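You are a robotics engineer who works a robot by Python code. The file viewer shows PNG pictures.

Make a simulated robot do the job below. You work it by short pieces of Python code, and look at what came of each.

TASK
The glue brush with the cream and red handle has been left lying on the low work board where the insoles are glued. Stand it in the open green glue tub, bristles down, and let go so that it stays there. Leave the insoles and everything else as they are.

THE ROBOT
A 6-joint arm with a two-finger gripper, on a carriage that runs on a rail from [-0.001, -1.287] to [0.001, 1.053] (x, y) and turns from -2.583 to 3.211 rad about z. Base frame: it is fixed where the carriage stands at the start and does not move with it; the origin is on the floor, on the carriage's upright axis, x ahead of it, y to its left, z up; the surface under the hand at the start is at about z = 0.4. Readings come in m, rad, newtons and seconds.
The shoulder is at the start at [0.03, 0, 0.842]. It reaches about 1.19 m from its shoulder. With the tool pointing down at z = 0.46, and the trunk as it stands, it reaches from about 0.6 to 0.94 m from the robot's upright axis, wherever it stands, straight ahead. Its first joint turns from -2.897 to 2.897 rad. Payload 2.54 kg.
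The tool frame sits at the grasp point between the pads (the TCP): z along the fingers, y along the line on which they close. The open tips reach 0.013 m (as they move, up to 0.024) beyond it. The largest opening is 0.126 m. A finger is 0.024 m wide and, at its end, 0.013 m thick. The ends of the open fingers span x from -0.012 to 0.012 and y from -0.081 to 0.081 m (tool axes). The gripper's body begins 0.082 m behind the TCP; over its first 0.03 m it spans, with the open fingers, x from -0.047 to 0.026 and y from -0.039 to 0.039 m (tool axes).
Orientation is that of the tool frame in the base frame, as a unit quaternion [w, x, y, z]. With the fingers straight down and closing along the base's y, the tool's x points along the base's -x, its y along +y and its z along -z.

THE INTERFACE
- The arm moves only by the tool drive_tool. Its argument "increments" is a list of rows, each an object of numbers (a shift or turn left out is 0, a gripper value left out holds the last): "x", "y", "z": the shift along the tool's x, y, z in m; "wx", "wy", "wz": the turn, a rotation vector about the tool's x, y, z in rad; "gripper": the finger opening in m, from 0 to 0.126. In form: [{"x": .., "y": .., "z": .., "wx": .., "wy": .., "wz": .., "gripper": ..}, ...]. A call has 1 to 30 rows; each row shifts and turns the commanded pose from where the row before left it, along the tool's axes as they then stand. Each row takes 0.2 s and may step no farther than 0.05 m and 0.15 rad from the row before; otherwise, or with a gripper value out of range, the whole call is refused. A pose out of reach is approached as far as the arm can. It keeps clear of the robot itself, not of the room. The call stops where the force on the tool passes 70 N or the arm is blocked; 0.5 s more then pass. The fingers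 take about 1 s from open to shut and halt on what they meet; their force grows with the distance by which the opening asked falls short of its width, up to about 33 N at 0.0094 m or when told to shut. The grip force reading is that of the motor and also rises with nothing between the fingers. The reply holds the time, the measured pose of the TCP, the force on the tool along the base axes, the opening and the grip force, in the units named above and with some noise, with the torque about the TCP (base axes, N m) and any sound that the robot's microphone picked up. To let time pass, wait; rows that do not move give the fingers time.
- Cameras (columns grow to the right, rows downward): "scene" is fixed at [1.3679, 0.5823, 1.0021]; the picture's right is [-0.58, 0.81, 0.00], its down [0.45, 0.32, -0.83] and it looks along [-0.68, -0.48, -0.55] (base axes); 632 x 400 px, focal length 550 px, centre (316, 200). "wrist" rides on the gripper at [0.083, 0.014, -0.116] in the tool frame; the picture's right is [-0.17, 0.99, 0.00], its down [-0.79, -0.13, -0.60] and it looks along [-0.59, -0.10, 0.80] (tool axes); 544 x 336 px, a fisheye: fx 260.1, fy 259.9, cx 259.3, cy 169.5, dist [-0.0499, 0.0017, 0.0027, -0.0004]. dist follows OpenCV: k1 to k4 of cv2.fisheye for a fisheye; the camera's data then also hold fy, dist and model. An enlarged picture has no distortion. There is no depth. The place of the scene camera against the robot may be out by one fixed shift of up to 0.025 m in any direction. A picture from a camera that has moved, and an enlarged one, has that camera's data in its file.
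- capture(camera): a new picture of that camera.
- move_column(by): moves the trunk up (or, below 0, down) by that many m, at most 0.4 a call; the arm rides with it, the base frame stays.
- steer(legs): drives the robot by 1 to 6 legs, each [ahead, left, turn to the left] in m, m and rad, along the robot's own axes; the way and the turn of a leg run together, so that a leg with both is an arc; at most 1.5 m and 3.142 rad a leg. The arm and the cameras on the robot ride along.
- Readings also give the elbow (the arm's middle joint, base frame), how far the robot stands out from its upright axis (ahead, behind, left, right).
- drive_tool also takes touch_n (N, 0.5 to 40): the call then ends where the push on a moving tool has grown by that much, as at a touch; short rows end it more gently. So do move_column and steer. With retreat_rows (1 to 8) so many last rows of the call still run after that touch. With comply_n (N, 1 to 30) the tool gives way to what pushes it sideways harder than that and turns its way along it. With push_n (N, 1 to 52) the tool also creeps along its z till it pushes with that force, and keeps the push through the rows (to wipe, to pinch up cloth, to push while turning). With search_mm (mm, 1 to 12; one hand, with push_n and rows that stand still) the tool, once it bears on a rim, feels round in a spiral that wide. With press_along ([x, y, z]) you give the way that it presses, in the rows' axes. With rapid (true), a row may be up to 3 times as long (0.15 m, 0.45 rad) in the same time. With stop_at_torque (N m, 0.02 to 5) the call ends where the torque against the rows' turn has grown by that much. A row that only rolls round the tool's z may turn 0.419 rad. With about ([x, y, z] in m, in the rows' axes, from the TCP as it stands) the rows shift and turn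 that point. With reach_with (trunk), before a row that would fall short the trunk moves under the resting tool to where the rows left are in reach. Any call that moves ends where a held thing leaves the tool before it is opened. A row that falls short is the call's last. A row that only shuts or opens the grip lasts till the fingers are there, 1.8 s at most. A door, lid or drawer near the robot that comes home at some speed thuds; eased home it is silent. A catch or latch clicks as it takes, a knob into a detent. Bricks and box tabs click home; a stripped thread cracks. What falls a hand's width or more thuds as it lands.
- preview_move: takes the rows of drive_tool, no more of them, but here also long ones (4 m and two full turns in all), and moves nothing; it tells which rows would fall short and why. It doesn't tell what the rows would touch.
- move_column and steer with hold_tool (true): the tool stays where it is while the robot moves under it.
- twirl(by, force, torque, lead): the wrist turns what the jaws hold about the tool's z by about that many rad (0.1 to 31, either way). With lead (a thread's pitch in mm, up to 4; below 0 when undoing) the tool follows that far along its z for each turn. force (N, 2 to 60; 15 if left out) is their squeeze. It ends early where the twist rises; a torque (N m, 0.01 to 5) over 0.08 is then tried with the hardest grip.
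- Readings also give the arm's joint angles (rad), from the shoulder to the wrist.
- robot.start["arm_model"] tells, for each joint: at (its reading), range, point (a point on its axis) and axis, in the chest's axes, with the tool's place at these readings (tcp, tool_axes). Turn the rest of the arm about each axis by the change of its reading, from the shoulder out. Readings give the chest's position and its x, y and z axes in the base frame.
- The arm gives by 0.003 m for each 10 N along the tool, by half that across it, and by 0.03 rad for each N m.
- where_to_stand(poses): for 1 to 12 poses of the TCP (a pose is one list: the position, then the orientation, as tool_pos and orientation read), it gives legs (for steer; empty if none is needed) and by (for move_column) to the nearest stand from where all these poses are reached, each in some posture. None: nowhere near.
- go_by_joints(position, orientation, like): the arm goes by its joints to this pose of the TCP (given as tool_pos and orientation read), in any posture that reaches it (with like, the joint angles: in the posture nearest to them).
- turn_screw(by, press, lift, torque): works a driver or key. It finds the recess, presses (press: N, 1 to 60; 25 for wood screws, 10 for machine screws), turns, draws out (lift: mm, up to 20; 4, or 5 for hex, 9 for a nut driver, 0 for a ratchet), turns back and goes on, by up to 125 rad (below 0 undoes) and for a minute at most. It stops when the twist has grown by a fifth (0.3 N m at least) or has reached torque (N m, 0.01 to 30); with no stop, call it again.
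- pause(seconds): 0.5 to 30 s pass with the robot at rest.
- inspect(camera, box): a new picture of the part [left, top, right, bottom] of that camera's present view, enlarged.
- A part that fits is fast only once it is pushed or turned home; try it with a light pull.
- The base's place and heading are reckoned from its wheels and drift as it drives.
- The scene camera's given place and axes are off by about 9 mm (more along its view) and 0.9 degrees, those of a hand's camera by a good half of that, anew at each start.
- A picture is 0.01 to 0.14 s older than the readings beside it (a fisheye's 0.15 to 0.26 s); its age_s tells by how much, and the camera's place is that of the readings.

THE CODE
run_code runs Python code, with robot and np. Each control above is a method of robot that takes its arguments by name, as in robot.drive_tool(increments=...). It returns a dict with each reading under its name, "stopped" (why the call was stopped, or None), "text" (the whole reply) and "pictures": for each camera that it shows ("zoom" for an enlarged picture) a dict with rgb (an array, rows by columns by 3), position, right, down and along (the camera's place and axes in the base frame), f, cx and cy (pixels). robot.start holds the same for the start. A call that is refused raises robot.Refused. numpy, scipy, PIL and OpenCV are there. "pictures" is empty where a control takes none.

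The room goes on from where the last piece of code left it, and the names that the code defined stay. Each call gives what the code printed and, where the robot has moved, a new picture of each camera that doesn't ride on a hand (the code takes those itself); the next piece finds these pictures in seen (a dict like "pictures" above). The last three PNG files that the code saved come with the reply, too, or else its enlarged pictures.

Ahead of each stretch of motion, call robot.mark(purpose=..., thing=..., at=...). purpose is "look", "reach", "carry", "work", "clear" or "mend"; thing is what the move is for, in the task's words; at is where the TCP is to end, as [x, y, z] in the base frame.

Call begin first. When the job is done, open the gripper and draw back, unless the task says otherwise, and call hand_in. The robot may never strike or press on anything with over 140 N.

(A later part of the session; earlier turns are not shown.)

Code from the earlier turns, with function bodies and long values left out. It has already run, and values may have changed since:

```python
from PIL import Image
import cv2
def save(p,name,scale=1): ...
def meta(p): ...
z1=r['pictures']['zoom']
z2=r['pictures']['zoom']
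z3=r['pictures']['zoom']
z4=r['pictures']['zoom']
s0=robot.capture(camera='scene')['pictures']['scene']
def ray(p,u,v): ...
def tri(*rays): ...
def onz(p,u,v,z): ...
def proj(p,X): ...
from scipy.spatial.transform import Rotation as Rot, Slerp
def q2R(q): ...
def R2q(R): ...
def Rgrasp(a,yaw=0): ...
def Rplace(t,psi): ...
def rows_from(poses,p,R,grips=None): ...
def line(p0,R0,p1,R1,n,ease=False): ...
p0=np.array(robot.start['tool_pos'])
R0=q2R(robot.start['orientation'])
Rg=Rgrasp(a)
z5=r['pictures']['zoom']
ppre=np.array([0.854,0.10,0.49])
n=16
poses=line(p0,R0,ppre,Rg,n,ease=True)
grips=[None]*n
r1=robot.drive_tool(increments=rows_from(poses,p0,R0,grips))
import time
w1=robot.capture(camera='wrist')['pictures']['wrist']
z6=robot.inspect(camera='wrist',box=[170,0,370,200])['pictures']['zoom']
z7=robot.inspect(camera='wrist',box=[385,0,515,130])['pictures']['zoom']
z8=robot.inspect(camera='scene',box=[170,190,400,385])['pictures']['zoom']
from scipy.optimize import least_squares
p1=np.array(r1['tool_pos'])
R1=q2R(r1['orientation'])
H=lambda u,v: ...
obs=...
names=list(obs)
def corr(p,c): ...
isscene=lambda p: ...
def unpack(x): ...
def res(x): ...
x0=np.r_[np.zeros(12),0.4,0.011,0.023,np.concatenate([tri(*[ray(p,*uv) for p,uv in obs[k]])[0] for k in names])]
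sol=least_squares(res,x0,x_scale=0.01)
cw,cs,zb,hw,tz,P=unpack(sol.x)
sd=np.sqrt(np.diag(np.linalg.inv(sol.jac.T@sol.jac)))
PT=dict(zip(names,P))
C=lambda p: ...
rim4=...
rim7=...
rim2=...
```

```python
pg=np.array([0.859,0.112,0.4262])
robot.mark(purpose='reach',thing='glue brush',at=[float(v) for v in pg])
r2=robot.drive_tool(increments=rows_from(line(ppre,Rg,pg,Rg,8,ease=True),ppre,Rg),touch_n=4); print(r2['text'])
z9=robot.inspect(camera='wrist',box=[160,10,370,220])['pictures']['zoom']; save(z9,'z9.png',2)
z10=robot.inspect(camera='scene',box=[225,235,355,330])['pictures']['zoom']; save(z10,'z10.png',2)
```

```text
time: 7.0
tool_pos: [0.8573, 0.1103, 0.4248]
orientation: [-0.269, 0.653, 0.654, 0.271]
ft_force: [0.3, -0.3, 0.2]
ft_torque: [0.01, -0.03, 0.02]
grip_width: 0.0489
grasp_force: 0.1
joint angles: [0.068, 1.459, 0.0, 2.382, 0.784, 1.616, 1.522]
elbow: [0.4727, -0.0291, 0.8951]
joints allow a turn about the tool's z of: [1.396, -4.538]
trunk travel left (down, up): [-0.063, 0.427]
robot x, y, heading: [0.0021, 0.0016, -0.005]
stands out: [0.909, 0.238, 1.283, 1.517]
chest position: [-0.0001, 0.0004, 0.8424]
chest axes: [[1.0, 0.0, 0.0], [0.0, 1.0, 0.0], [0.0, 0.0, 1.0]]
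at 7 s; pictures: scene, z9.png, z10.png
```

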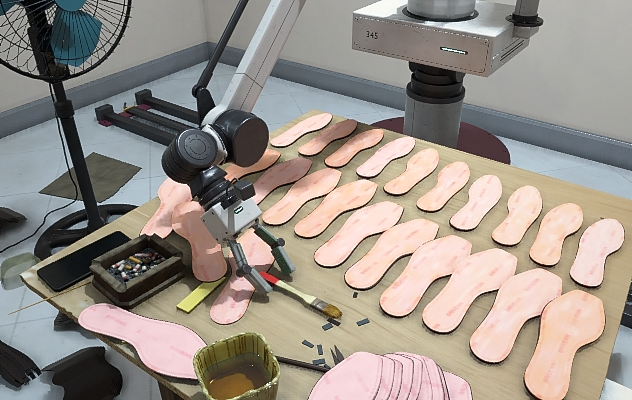

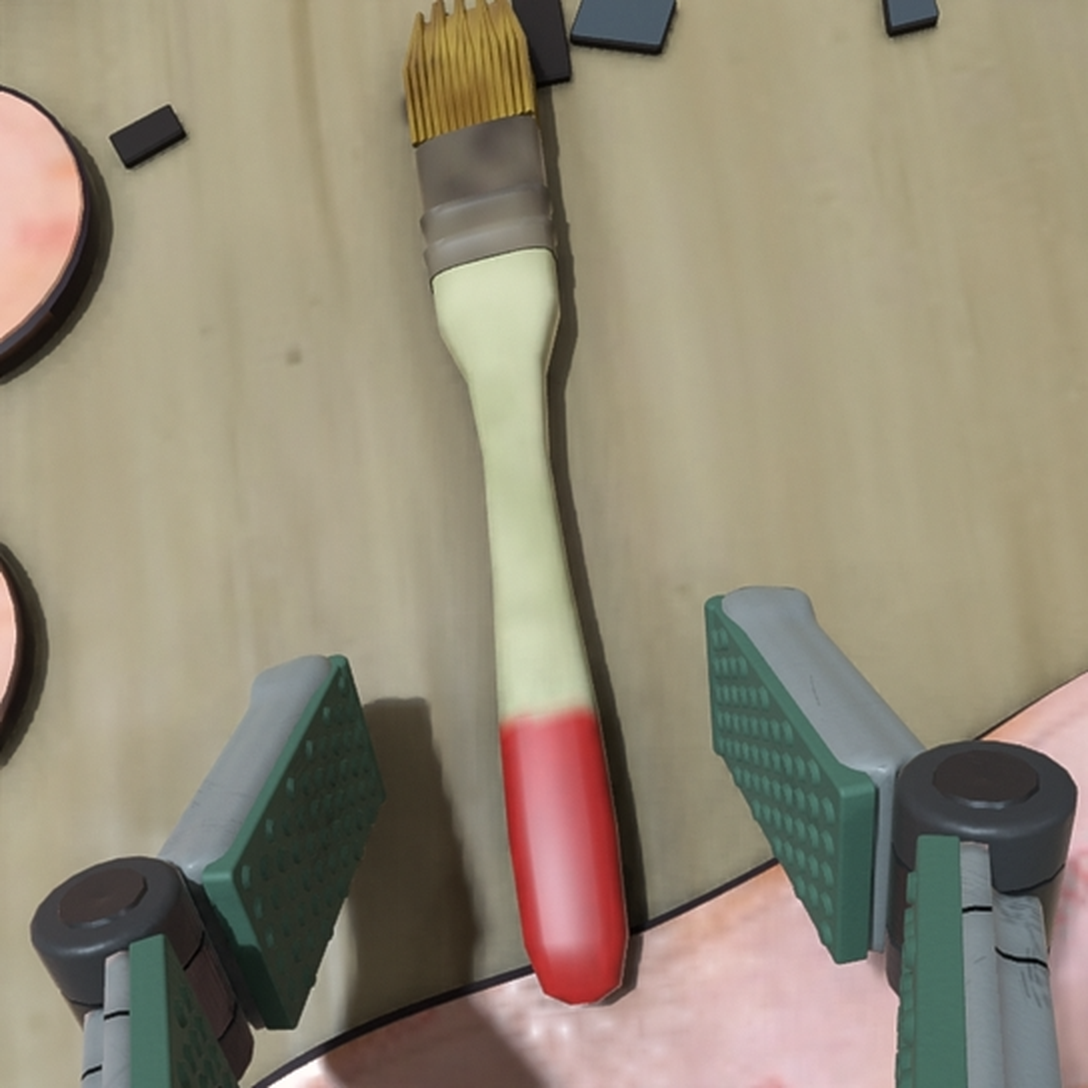

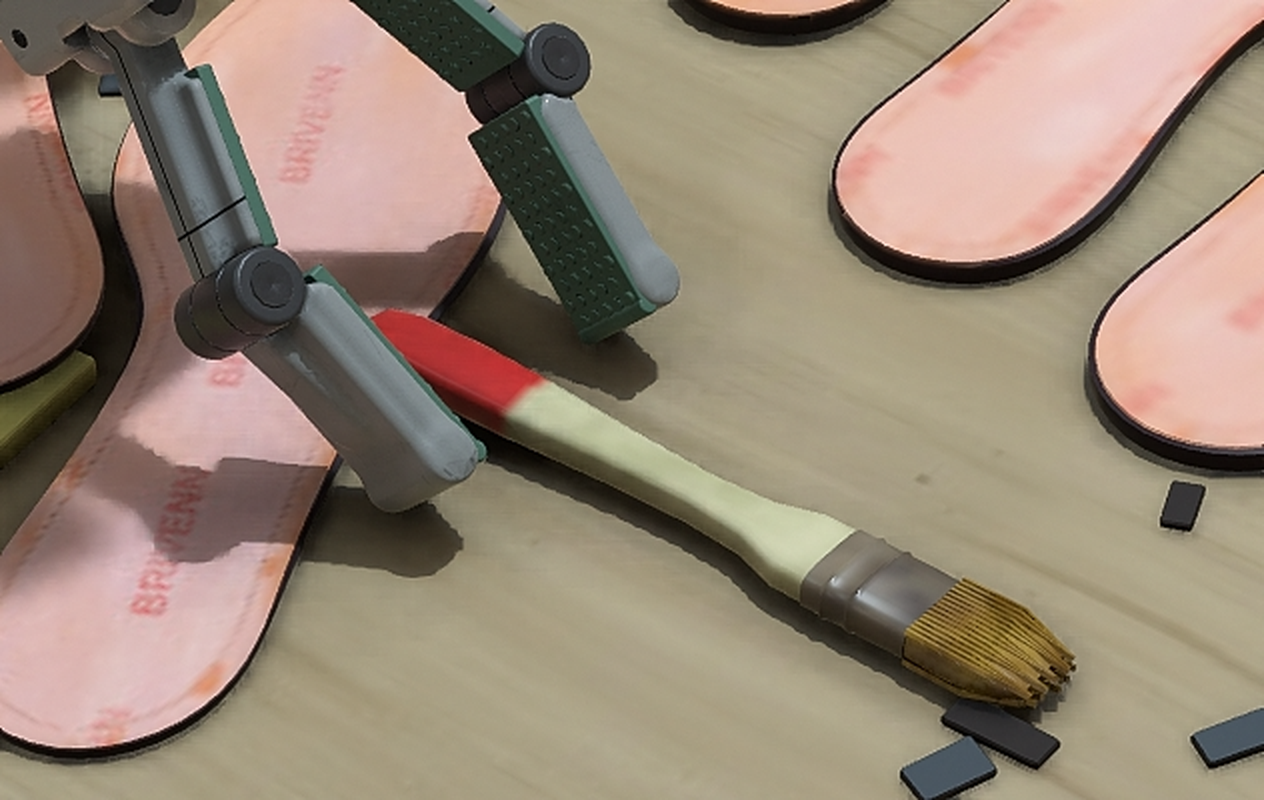

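```python
r3=robot.drive_tool(increments=[{'gripper':0.0}]); print(r3['text'])
z11=robot.inspect(camera='wrist',box=[155,0,375,220])['pictures']['zoom']; save(z11,'z11.png',2)
z12=robot.inspect(camera='scene',box=[225,235,355,330])['pictures']['zoom']; save(z12,'z12.png',2)
```

```text
time: 7.8
tool_pos: [0.8574, 0.1103, 0.4247]
orientation: [-0.269, 0.653, 0.654, 0.271]
ft_force: [-0.1, 0.7, 0.0]
mean force: [0.13, -0.02, 0.01]
ft_torque: [0.0, 0.0, -0.01]
grip_width: 0.0145
grasp_force: 32.7
joint angles: [0.068, 1.459, 0.0, 2.382, 0.784, 1.616, 1.52]
elbow: [0.4727, -0.0291, 0.8951]
joints allow a turn about the tool's z of: [1.396, -4.538]
trunk travel left (down, up): [-0.063, 0.427]
robot x, y, heading: [0.0021, 0.0016, -0.005]
stands out: [0.9, 0.238, 1.283, 1.517]
chest position: [-0.0001, 0.0004, 0.8424]
chest axes: [[1.0, 0.0, 0.0], [0.0, 1.0, 0.0], [0.0, 0.0, 1.0]]
at 8 s; pictures: scene, z11.png, z12.png
```

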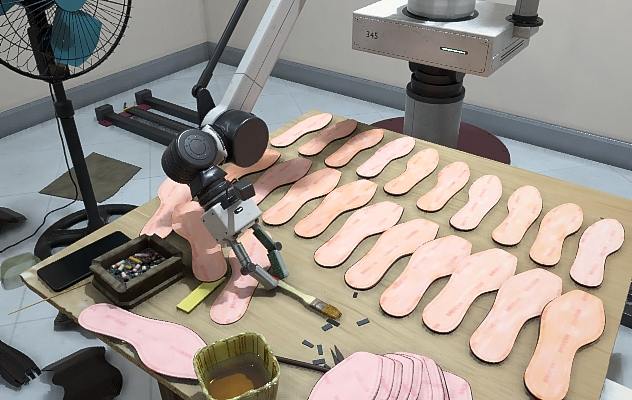

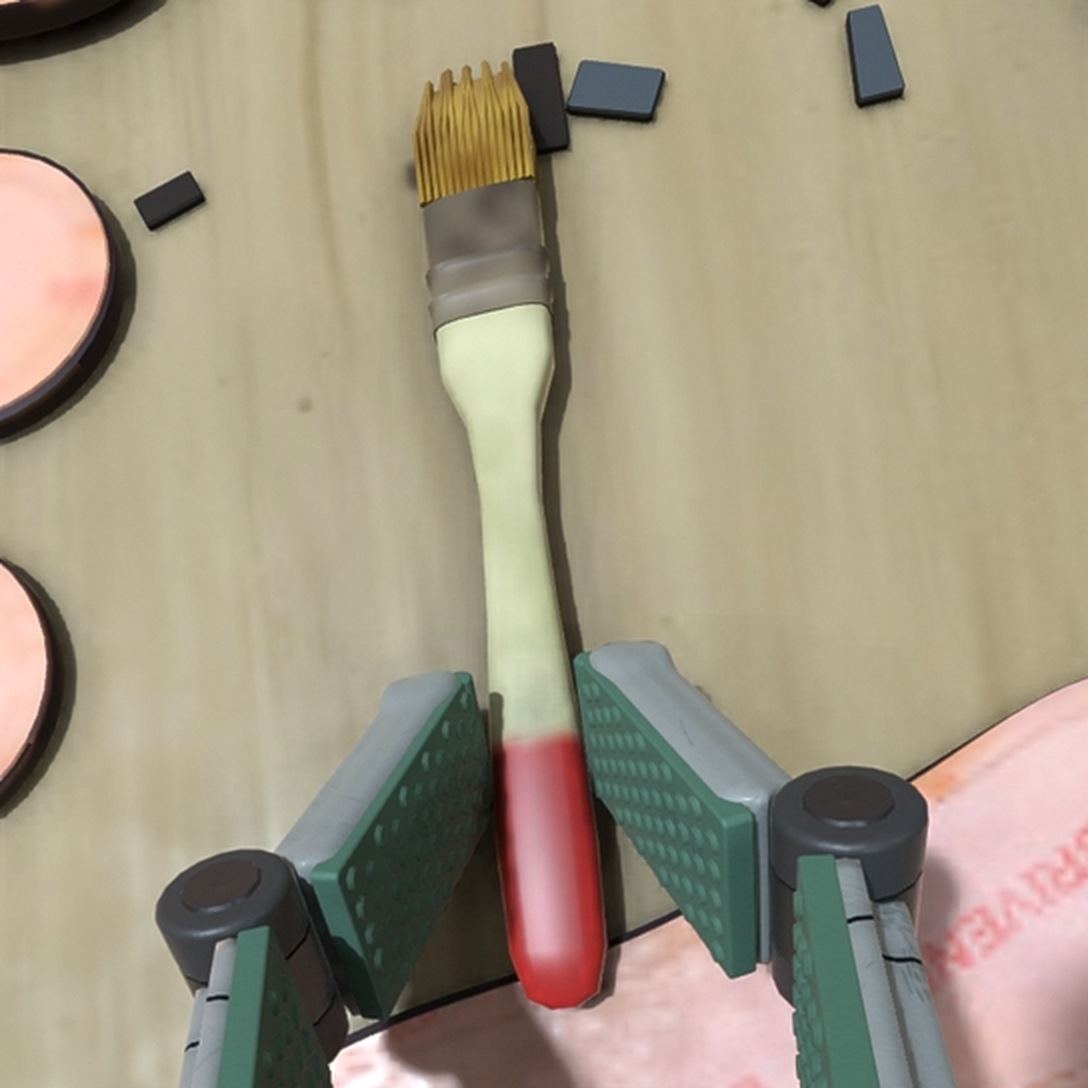

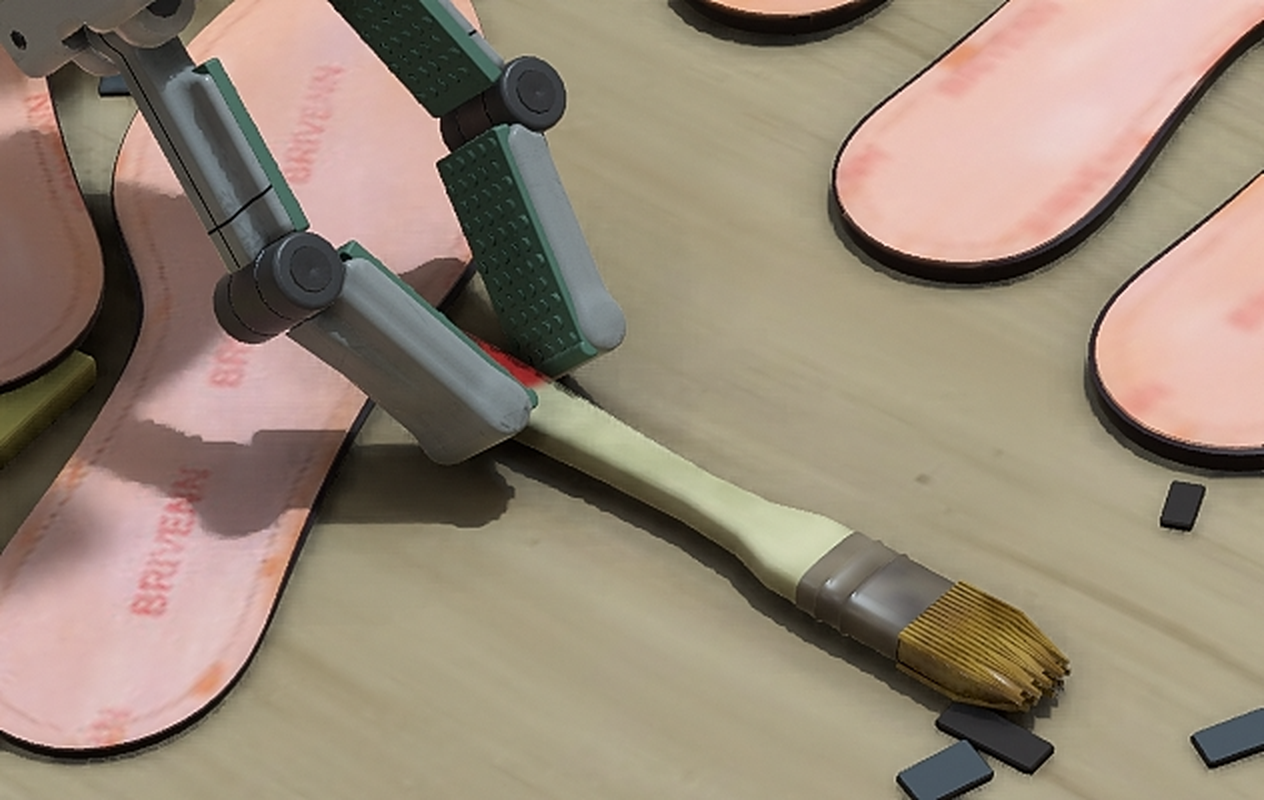

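```python
p3=np.array(r3['tool_pos']);R3=q2R(r3['orientation'])
tipw=tri(ray(C(z11),*H(466,68)),ray(C(z12),*H(1050,690)));print(tipw)
tip_t=R3.T@(np.array([0.861,0.2527,0.4038])-p3); end_t=R3.T@(np.array([0.857,0.082,0.4065])-p3)
print(tip_t,end_t)
tub=np.array([1.063,0.225]); psi=np.radians(-27); e=np.array([np.cos(psi),np.sin(psi),0]); lat=np.array([-e[1],e[0],0])
Rp=Rplace(np.radians(58),psi)
b=Rp@(tip_t-end_t);b/=np.linalg.norm(b);print('lean',np.degrees(np.arcsin(b@e)),np.degrees(np.arcsin(b@lat)))
tip_up=np.r_[tub,0.495]-0.019*e
pup=tip_up-Rp@tip_t; print(pup)
def bez(Ps,s):
    Ps=[np.array(p,float) for p in Ps]
    while len(Ps)>1: Ps=[a+(b-a)*s for a,b in zip(Ps,Ps[1:])]
    return Ps[0]
n=22; sl=Slerp([0,1],Rot.from_matrix([Rg,Rp])); poses=[]
ez=lambda s:0.4*s+0.6*(3*s*s-2*s**3)
for i in range(1,n+1):
    s=i/n
    p=bez([p3,p3+[0,0,0.16],pup+[-0.05,-0.06,0.02],pup],ez(s))
    R=sl(ez(np.clip((s-0.12)/0.88,0,1))).as_matrix(); poses.append((p,R))
    t=p+R@tip_t; d=t-np.r_[tub,0]
    print(i,p,t,round(d@e,3),round(d@lat,3))
rows=rows_from(poses,p3,Rg)
print(max(np.linalg.norm([r['wx'],r['wy'],r['wz']]) for r in rows))
print(robot.preview_move(increments=rows+rows_from(line(pup,Rp,pup-[0,0,0.1],Rp,3),pup,Rp))['text'])
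```

```text
(array([0.8596, 0.2517, 0.4035]), [0.0017, 0.0017])
[0.0861 0.0036 0.1153] [-0.0329 -0.0005 -0.0071]
lean 13.80342099882696 1.3523346936969423
[0.998  0.2541 0.6291]
1 [0.8575 0.1104 0.435 ] [0.8611 0.2529 0.4144] -0.193 -0.067
2 [0.8581 0.1109 0.4481] [0.8616 0.2534 0.4275] -0.192 -0.066
3 [0.8593 0.112  0.4634] [0.8621 0.2542 0.441 ] -0.192 -0.065
4 [0.8614 0.114  0.4803] [0.8618 0.2551 0.4514] -0.193 -0.065
5 [0.8646 0.117  0.498 ] [0.8622 0.2561 0.4609] -0.193 -0.063
6 [0.869  0.1212 0.5161] [0.8637 0.2572 0.4692] -0.192 -0.062
7 [0.8747 0.1266 0.5339] [0.8668 0.2582 0.4759] -0.19 -0.06
8 [0.8817 0.1333 0.551 ] [0.8717 0.2588 0.4812] -0.186 -0.057
9 [0.8898 0.1411 0.567 ] [0.8786 0.2589 0.485 ] -0.18 -0.054
10 [0.899  0.15   0.5816] [0.8876 0.2583 0.4874] -0.171 -0.05
11 [0.9089 0.1597 0.5944] [0.8987 0.2571 0.4889] -0.161 -0.046
12 [0.9194 0.1701 0.6054] [0.9117 0.2552 0.4895] -0.149 -0.042
13 [0.9301 0.1808 0.6144] [0.9262 0.2527 0.4897] -0.135 -0.037
14 [0.9407 0.1916 0.6214] [0.9418 0.2499 0.4898] -0.119 -0.033
15 [0.951  0.2023 0.6266] [0.958  0.2469 0.4899] -0.104 -0.028
16 [0.9607 0.2125 0.63  ] [0.9742 0.2439 0.4902] -0.088 -0.023
17 [0.9696 0.222  0.632 ] [0.99   0.2411 0.4907] -0.072 -0.019
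18 [0.9776 0.2307 0.6327] [1.0048 0.2387 0.4915] -0.058 -0.014
19 [0.9844 0.2384 0.6324] [1.0181 0.2367 0.4924] -0.045 -0.01
20 [0.9901 0.2449 0.6315] [1.0297 0.2352 0.4934] -0.034 -0.006
21 [0.9946 0.2502 0.6303] [1.0391 0.2342 0.4943] -0.026 -0.003
22 [0.998  0.2541 0.6291] [1.0461 0.2336 0.495 ] -0.019 -0.0
0.13569553141682167
every row is in reach
at 8 s; pictures: scene
```

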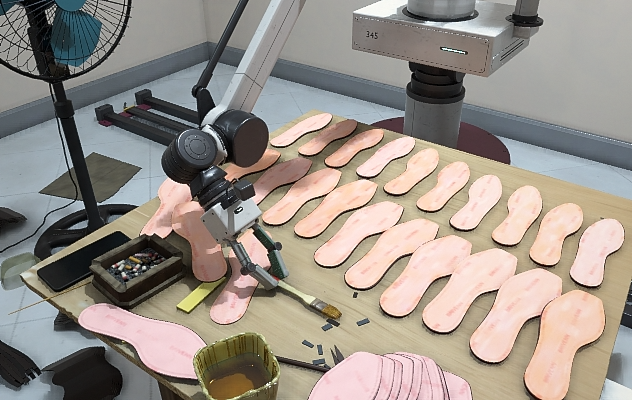

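```python
tip_up=np.r_[tub,0.498]-0.019*e; pup=tip_up-Rp@tip_t
poses=[]
for i in range(1,n+1):
    s=i/n
    p=bez([p3,p3+[0,0,0.16],pup+[-0.05,-0.06,0.045],pup],ez(s))
    R=sl(ez(np.clip((s-0.12)/0.88,0,1))).as_matrix(); poses.append((p,R))
print([round((p+R@tip_t)[2],3) for p,R in poses])
robot.mark(purpose='carry',thing='glue brush',at=[float(v) for v in pup])
r4=robot.drive_tool(increments=rows_from(poses,p3,Rg)); print(r4['text'],pup,R2q(Rp))
time.sleep(0.3)
w2=robot.capture(camera='wrist')['pictures']['wrist']; save(w2,'w2.png',2)
z13=robot.inspect(camera='wrist',box=[155,0,375,220])['pictures']['zoom']; save(z13,'z13.png',2)
z14=robot.inspect(camera='scene',box=[130,200,400,400])['pictures']['zoom']; save(z14,'z14.png',2)
```

```text
[np.float64(0.414), np.float64(0.428), np.float64(0.442), np.float64(0.453), np.float64(0.463), np.float64(0.472), np.float64(0.481), np.float64(0.487), np.float64(0.493), np.float64(0.497), np.float64(0.5), np.float64(0.502), np.float64(0.503), np.float64(0.503), np.float64(0.503), np.float64(0.503), np.float64(0.502), np.float64(0.502), np.float64(0.501), np.float64(0.5), np.float64(0.499), np.float64(0.498)]
time: 12.7
tool_pos: [0.9979, 0.2551, 0.632]
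orientation: [0.471, 0.205, 0.851, -0.112]
ft_force: [-0.8, 0.4, -0.6]
ft_torque: [-0.02, 0.0, 0.04]
grip_width: 0.0145
grasp_force: 32.8
joint angles: [-0.412, 1.23, 0.0, 2.173, -0.888, 1.002, 1.161]
elbow: [0.4158, 0.1688, 0.9901]
joints allow a turn about the tool's z of: [1.745, -4.014]
trunk travel left (down, up): [-0.063, 0.427]
robot x, y, heading: [0.0021, 0.0016, -0.005]
stands out: [1.03, 0.237, 1.283, 1.517]
chest position: [-0.0001, 0.0004, 0.8424]
chest axes: [[1.0, 0.0, 0.0], [0.0, 1.0, 0.0], [0.0, 0.0, 1.0]] [0.998  0.2541 0.6321] [0.47141429184695854, 0.20417591576870167, 0.8504538950093734, -0.11317655819924947]
at 13 s; pictures: scene, w2.png, z13.png, z14.png
```

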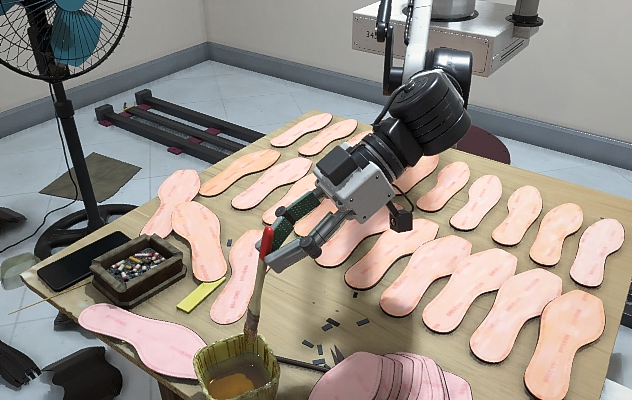

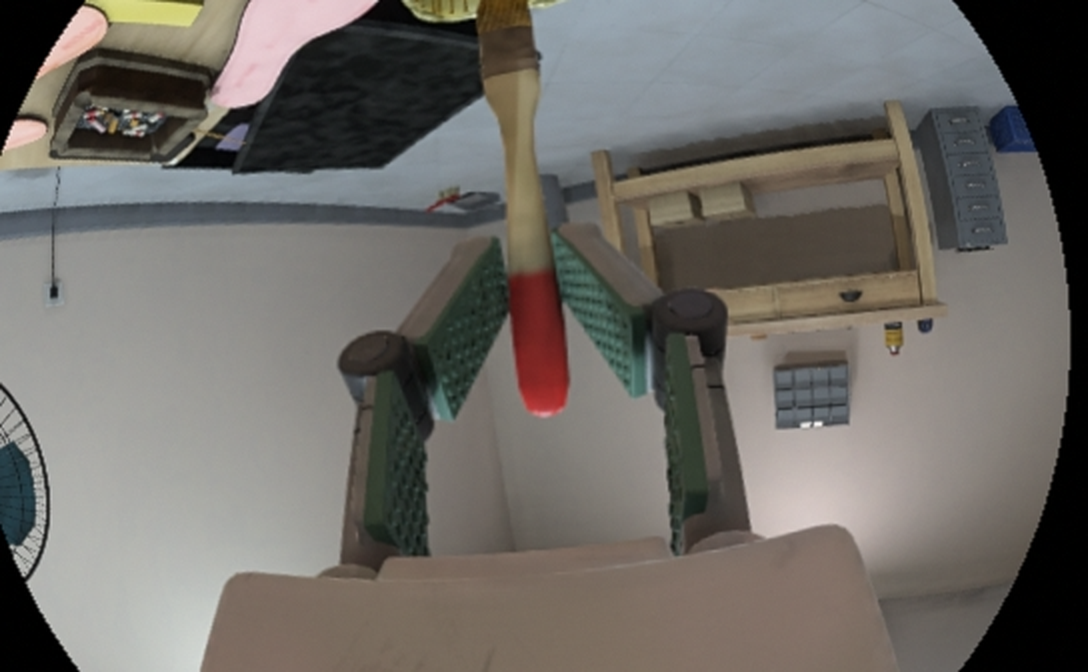

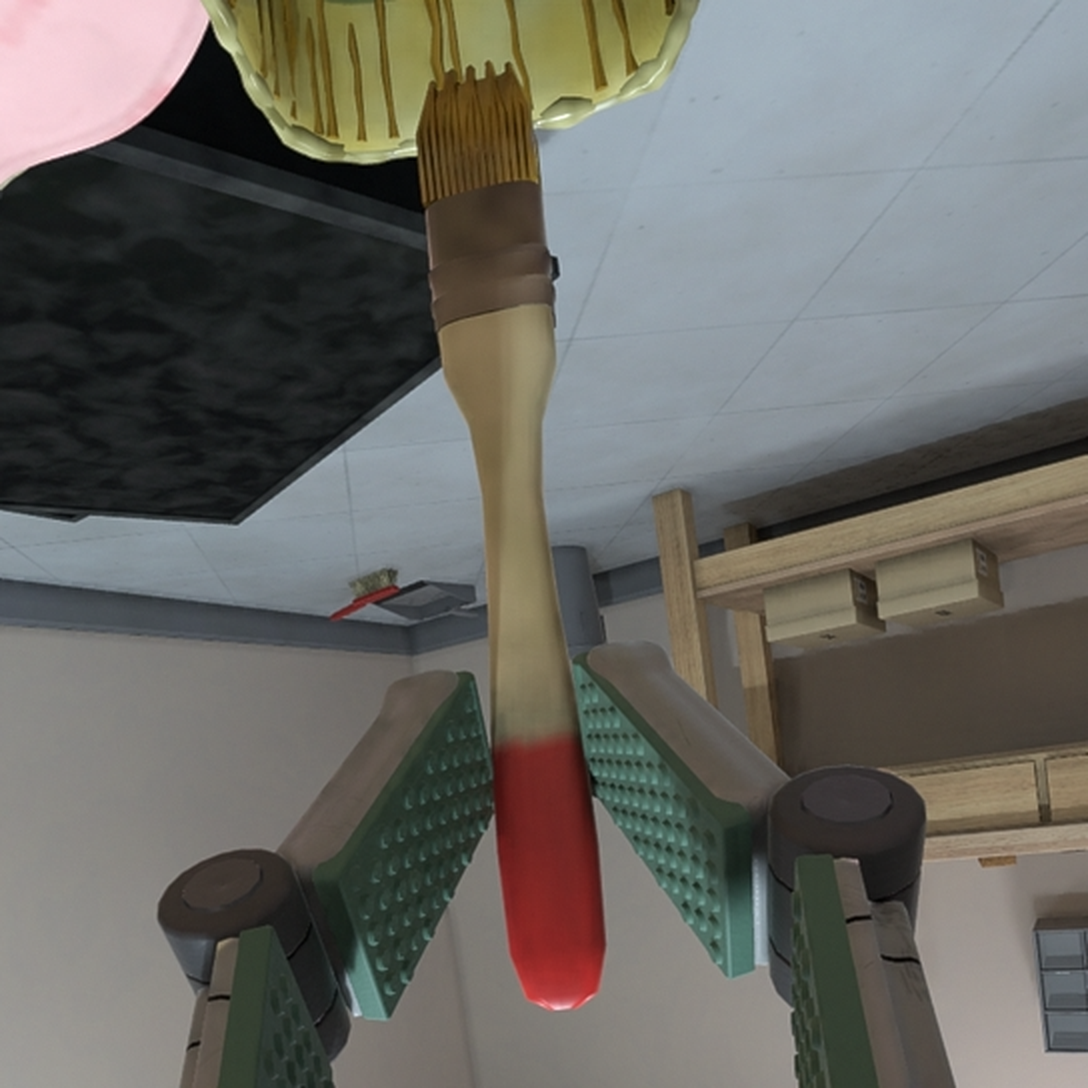

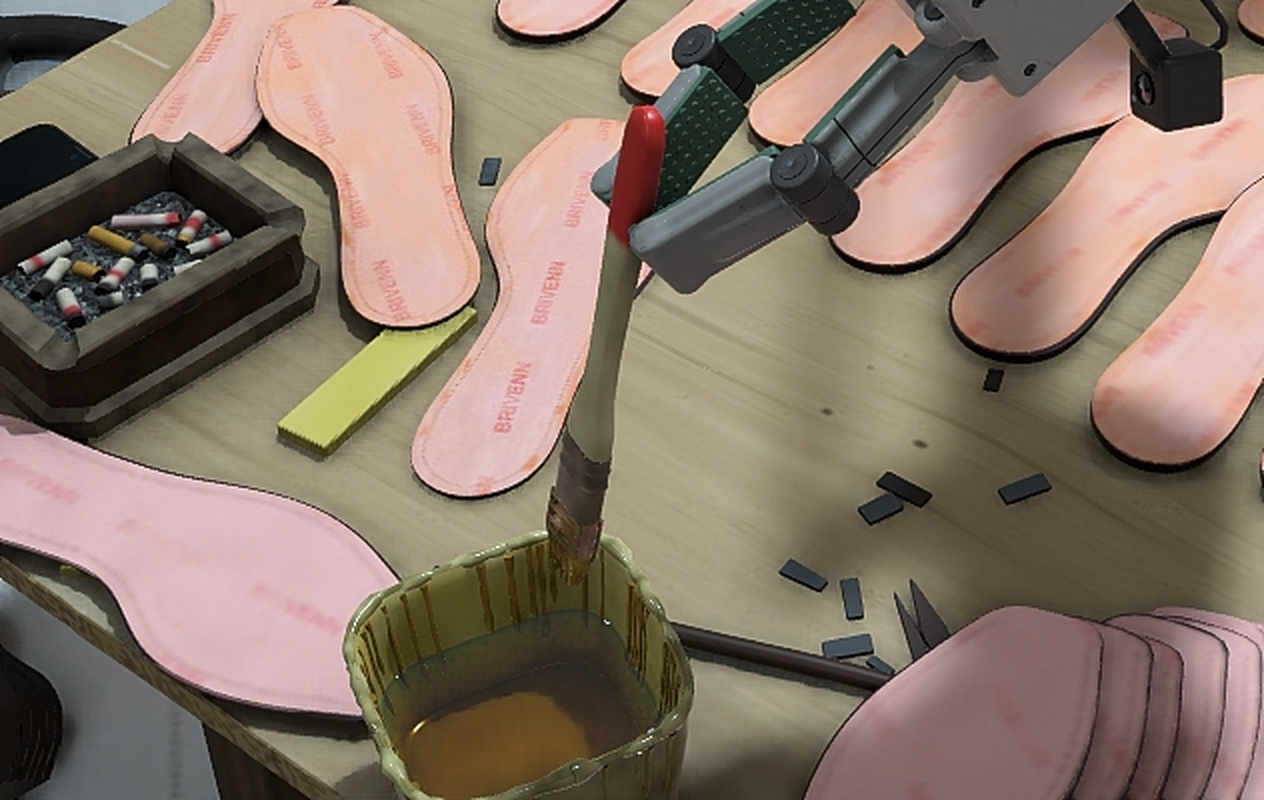

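```python
p4=np.array(r4['tool_pos']);R4=q2R(r4['orientation'])
tw,err=tri(ray(C(z13),*H(478,66)),ray(C(z14),*H(566,576)));print(tw,err,p4+R4@tip_t)
print(tri(ray(C(z13),*H(562,1008)),ray(C(z14),*H(648,108))),p4+R4@end_t)
loc=lambda X:(round(float((X-np.r_[tub,0])@e),4),round(float((X-np.r_[tub,0])@lat),4))
print(loc(tw))
for z in (0.466,0.469,0.472):
    print(z,[loc(onz(C(z13),*H(u,v),z)) for u,v in [(212,5),(290,140),(390,152),(550,120),(660,75),(688,5)]])
    print(z,[loc(onz(C(z14),*H(u,v),z)) for u,v in [(615,548),(640,585),(668,635),(686,680),(352,650),(372,720),(385,755)]])
```

```text
[1.0457 0.2344 0.4975] [0.0008, 0.0008] [1.0459 0.235  0.4978]
(array([1.0066, 0.2479, 0.6637]), [0.0006, 0.0006]) [1.0079 0.2494 0.6636]
(-0.0197, 0.0006)
0.466 [(-0.0067, -0.0498), (0.0353, -0.0472), (0.047, -0.0248), (0.0476, 0.0158), (0.04, 0.0426), (0.0202, 0.0473)]
0.466 [(-0.0471, -0.0321), (-0.0482, -0.0129), (-0.048, 0.0109), (-0.0458, 0.0304), (0.0455, -0.0316), (0.0481, -0.0016), (0.0485, 0.013)]
0.469 [(-0.0104, -0.0488), (0.0308, -0.0462), (0.0423, -0.0243), (0.0429, 0.0156), (0.0354, 0.0419), (0.016, 0.0465)]
0.469 [(-0.0462, -0.0294), (-0.0473, -0.0104), (-0.0471, 0.0134), (-0.0449, 0.0327), (0.0459, -0.0289), (0.0484, 0.0009), (0.0488, 0.0155)]
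0.472 [(-0.0142, -0.0477), (0.0263, -0.0453), (0.0376, -0.0238), (0.0381, 0.0154), (0.0308, 0.0412), (0.0117, 0.0457)]
0.472 [(-0.0453, -0.0267), (-0.0464, -0.0078), (-0.0462, 0.0158), (-0.044, 0.035), (0.0463, -0.0263), (0.0488, 0.0034), (0.0492, 0.0179)]
at 13 s; pictures: none, as the robot has not moved
```

```python
steps=[0.014]*6+[0.003,0.002]+[0.001]*9
poses=[];d=0
for s in steps:
    d+=s; poses.append((p4+np.array([0,0,-d])-e*0.003*min(1,d/0.084),Rp))
robot.mark(purpose='carry',thing='glue brush',at=[float(v) for v in poses[-3][0]])
r5=robot.drive_tool(increments=rows_from(poses,p4,Rp),touch_n=1.5); print(r5['text'])
p5=np.array(r5['tool_pos']);R5=q2R(r5['orientation']);print(p5+R5@tip_t,loc(p5+R5@tip_t))
z15=robot.inspect(camera='wrist',box=[155,0,375,220])['pictures']['zoom']; save(z15,'z15.png',2)
z16=robot.inspect(camera='scene',box=[150,260,370,400])['pictures']['zoom']; save(z16,'z16.png',2)
```

```text
time: 19.1
tool_pos: [0.9969, 0.2564, 0.5356]
orientation: [0.471, 0.205, 0.851, -0.111]
ft_force: [0.4, 0.3, 0.5]
ft_torque: [0.02, -0.03, 0.01]
grip_width: 0.0145
grasp_force: 32.6
joint angles: [-0.414, 1.391, 0.0, 2.251, -0.888, 1.002, 1.162]
elbow: [0.4306, 0.176, 0.92]
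joints allow a turn about the tool's z of: [1.745, -4.014]
trunk travel left (down, up): [-0.063, 0.427]
robot x, y, heading: [0.0021, 0.0016, -0.005]
stands out: [1.029, 0.238, 1.283, 1.517]
chest position: [-0.0001, 0.0004, 0.8424]
chest axes: [[1.0, 0.0, 0.0], [0.0, 1.0, 0.0], [0.0, 0.0, 1.0]]
stopped in row 17: the force on the tool changed by as much as was asked; the commanded pose now lies on the row's line, as far along as the tool got
[1.045  0.2366 0.4014] (-0.0213, 0.0021)
at 19 s; pictures: scene, z15.png, z16.png
```

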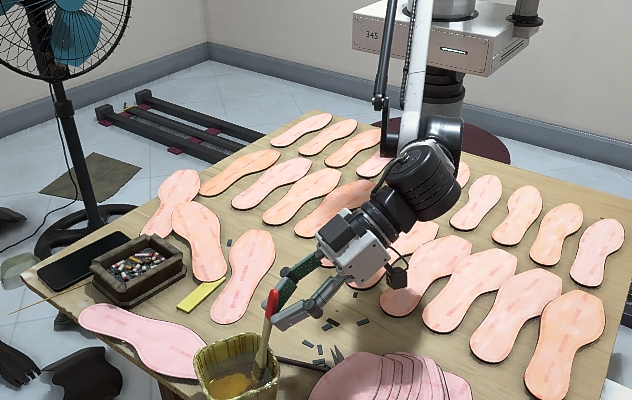

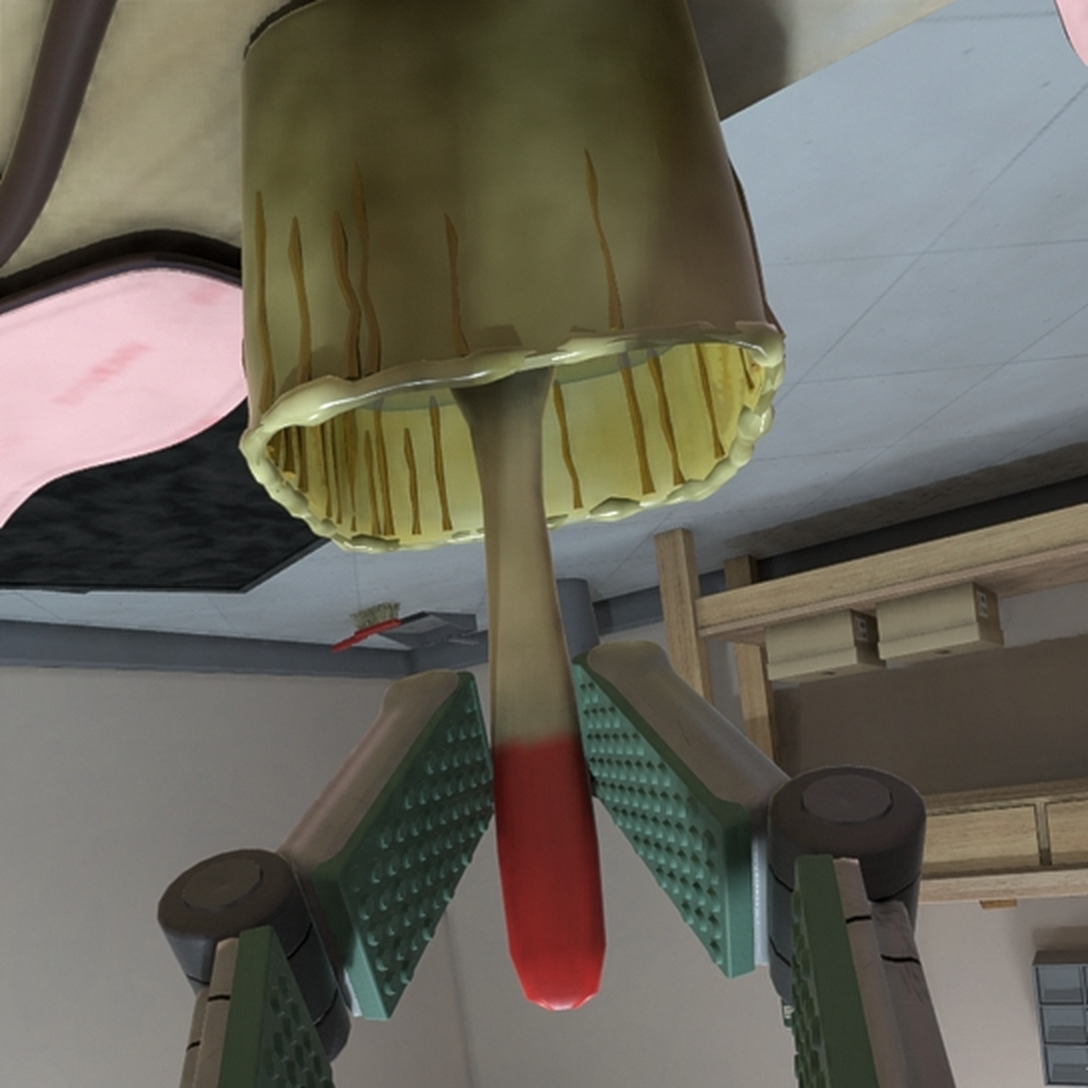

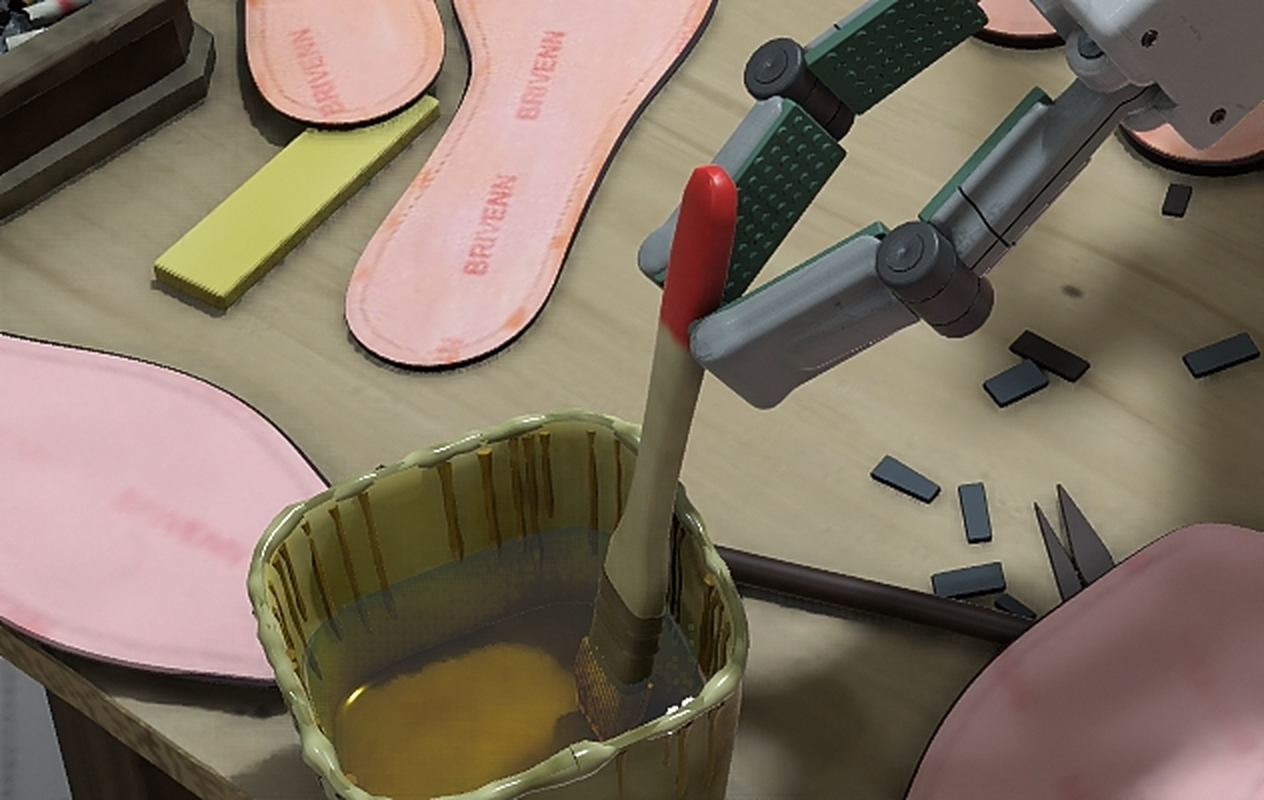

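```python
pback=p5-Rp[:,2]*0.12+np.array([0,0,0.03])
robot.mark(purpose='clear',thing='glue brush',at=[float(v) for v in pback])
r6=robot.drive_tool(increments=[{'gripper':0.055}]); print(r6['text'])
z17=robot.inspect(camera='scene',box=[150,260,370,400])['pictures']['zoom']; save(z17,'z17.png',2)
z18=robot.inspect(camera='wrist',box=[155,0,375,220])['pictures']['zoom']; save(z18,'z18.png',2)
```

```text
time: 19.8
tool_pos: [0.9969, 0.2564, 0.5356]
orientation: [0.471, 0.205, 0.851, -0.111]
ft_force: [0.8, -0.2, 0.2]
mean force: [-0.26, 0.1, 0.43]
ft_torque: [0.01, 0.02, 0.0]
grip_width: 0.0538
grasp_force: 0.2
joint angles: [-0.414, 1.391, 0.0, 2.251, -0.888, 1.002, 1.162]
elbow: [0.4306, 0.176, 0.92]
joints allow a turn about the tool's z of: [1.745, -4.014]
trunk travel left (down, up): [-0.063, 0.427]
robot x, y, heading: [0.0021, 0.0016, -0.005]
stands out: [1.038, 0.238, 1.283, 1.517]
chest position: [-0.0001, 0.0004, 0.8424]
chest axes: [[1.0, 0.0, 0.0], [0.0, 1.0, 0.0], [0.0, 0.0, 1.0]]
at 20 s; pictures: scene, z17.png, z18.png
```

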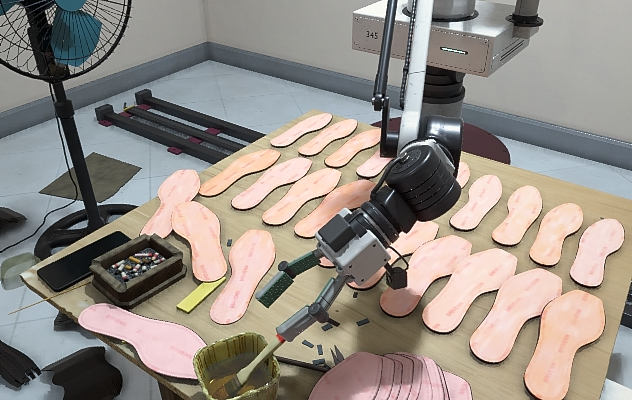

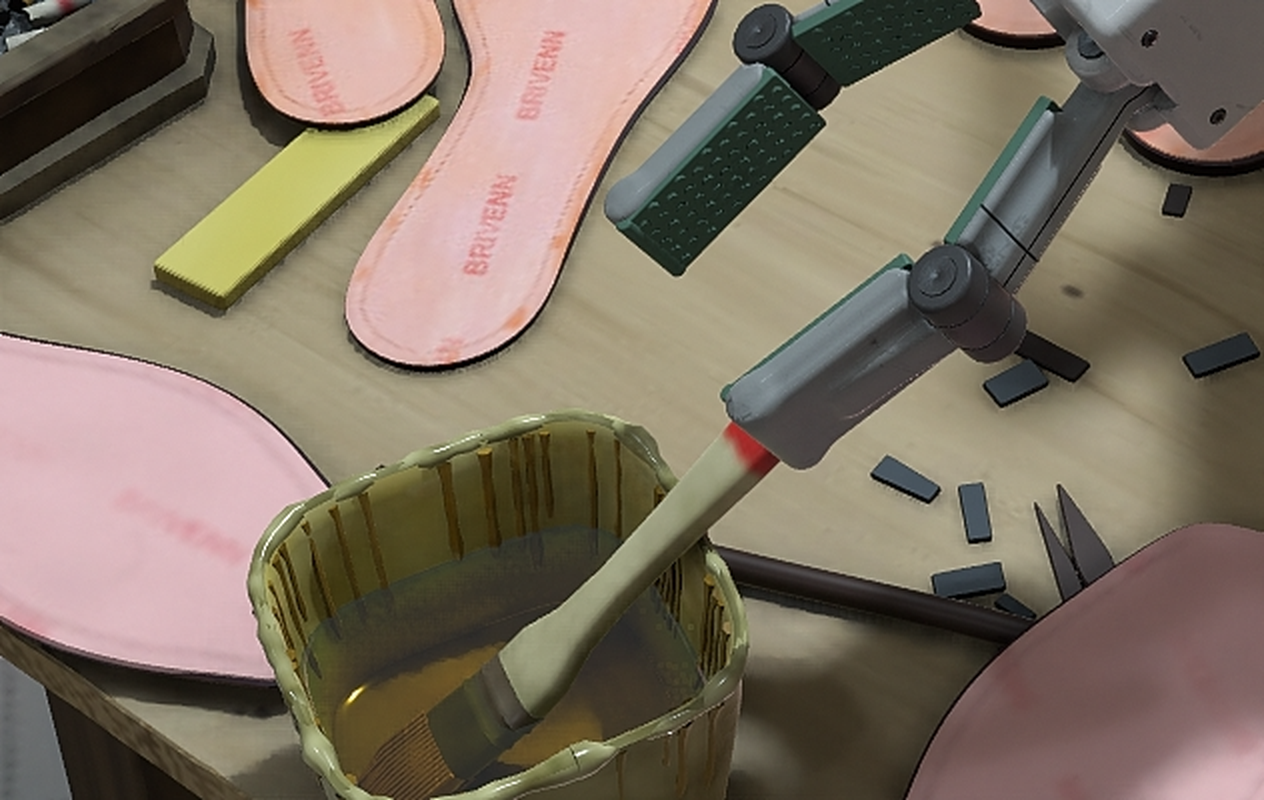

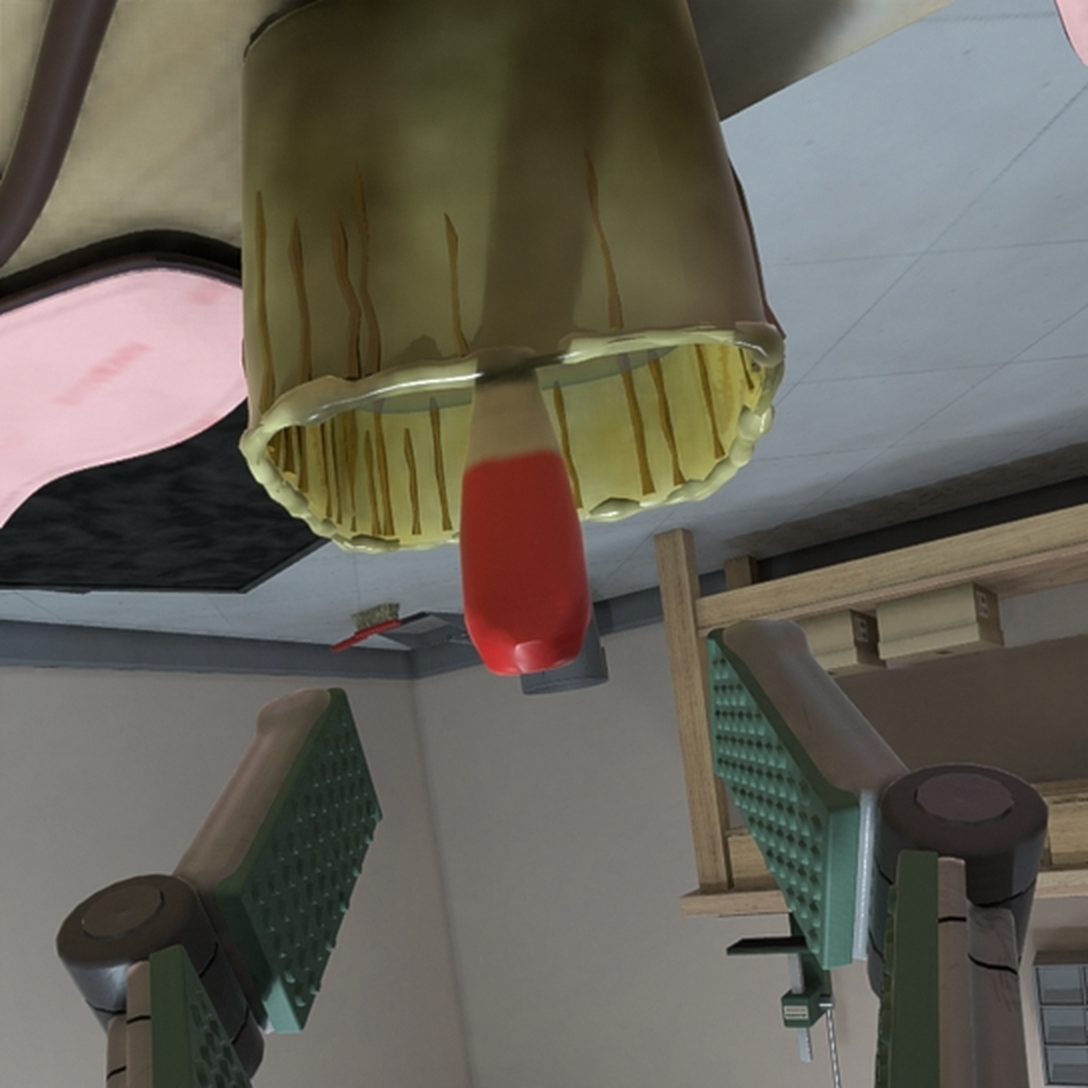

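```python
r7=robot.drive_tool(increments=rows_from(line(p5,Rp,pback,Rp,6,ease=True),p5,Rp)); print(r7['text'])
za=robot.inspect(camera='scene',box=[150,260,370,400])['pictures']['zoom']
print(robot.pause(seconds=2)['stopped'])
zb_=robot.inspect(camera='scene',box=[150,260,370,400])['pictures']['zoom']; save(zb_,'z19.png',2)
z20=robot.inspect(camera='wrist',box=[165,0,345,150])['pictures']['zoom']; save(z20,'z20.png',2)
def redc(p):
    a=p['rgb'].astype(int); m=(a[...,0]>120)&(a[...,0]>2.2*a[...,1])&(a[...,0]>2.2*a[...,2]); ys,xs=np.nonzero(m); return xs.mean(),ys.mean(),len(xs)
print(redc(za),redc(zb_))
s1=robot.capture(camera='scene')['pictures']['scene']
Image.fromarray(np.abs(s1['rgb'].astype(int)-s0['rgb'].astype(int)).clip(0,127).astype(np.uint8)*2).resize((1264,800)).save('diff.png')
```

```text
time: 21.6
tool_pos: [0.9059, 0.3024, 0.631]
orientation: [0.471, 0.205, 0.851, -0.111]
ft_force: [0.4, -0.4, -0.6]
ft_torque: [0.01, 0.0, 0.0]
grip_width: 0.0538
grasp_force: 0.1
joint angles: [-0.513, 1.114, 0.0, 2.33, -0.923, 1.08, 1.232]
elbow: [0.3801, 0.1966, 1.0392]
joints allow a turn about the tool's z of: [1.745, -4.189]
trunk travel left (down, up): [-0.063, 0.427]
robot x, y, heading: [0.0021, 0.0016, -0.005]
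stands out: [0.947, 0.238, 1.283, 1.517]
chest position: [-0.0001, 0.0004, 0.8423]
chest axes: [[1.0, 0.0, 0.0], [0.0, 1.0, 0.0], [0.0, 0.0, 1.0]]
None
(np.float64(400.40973534971647), np.float64(191.90595463137996), 2116) (np.float64(400.46669815777045), np.float64(191.89655172413794), 2117)
at 24 s; pictures: scene, z19.png, z20.png, diff.png
```

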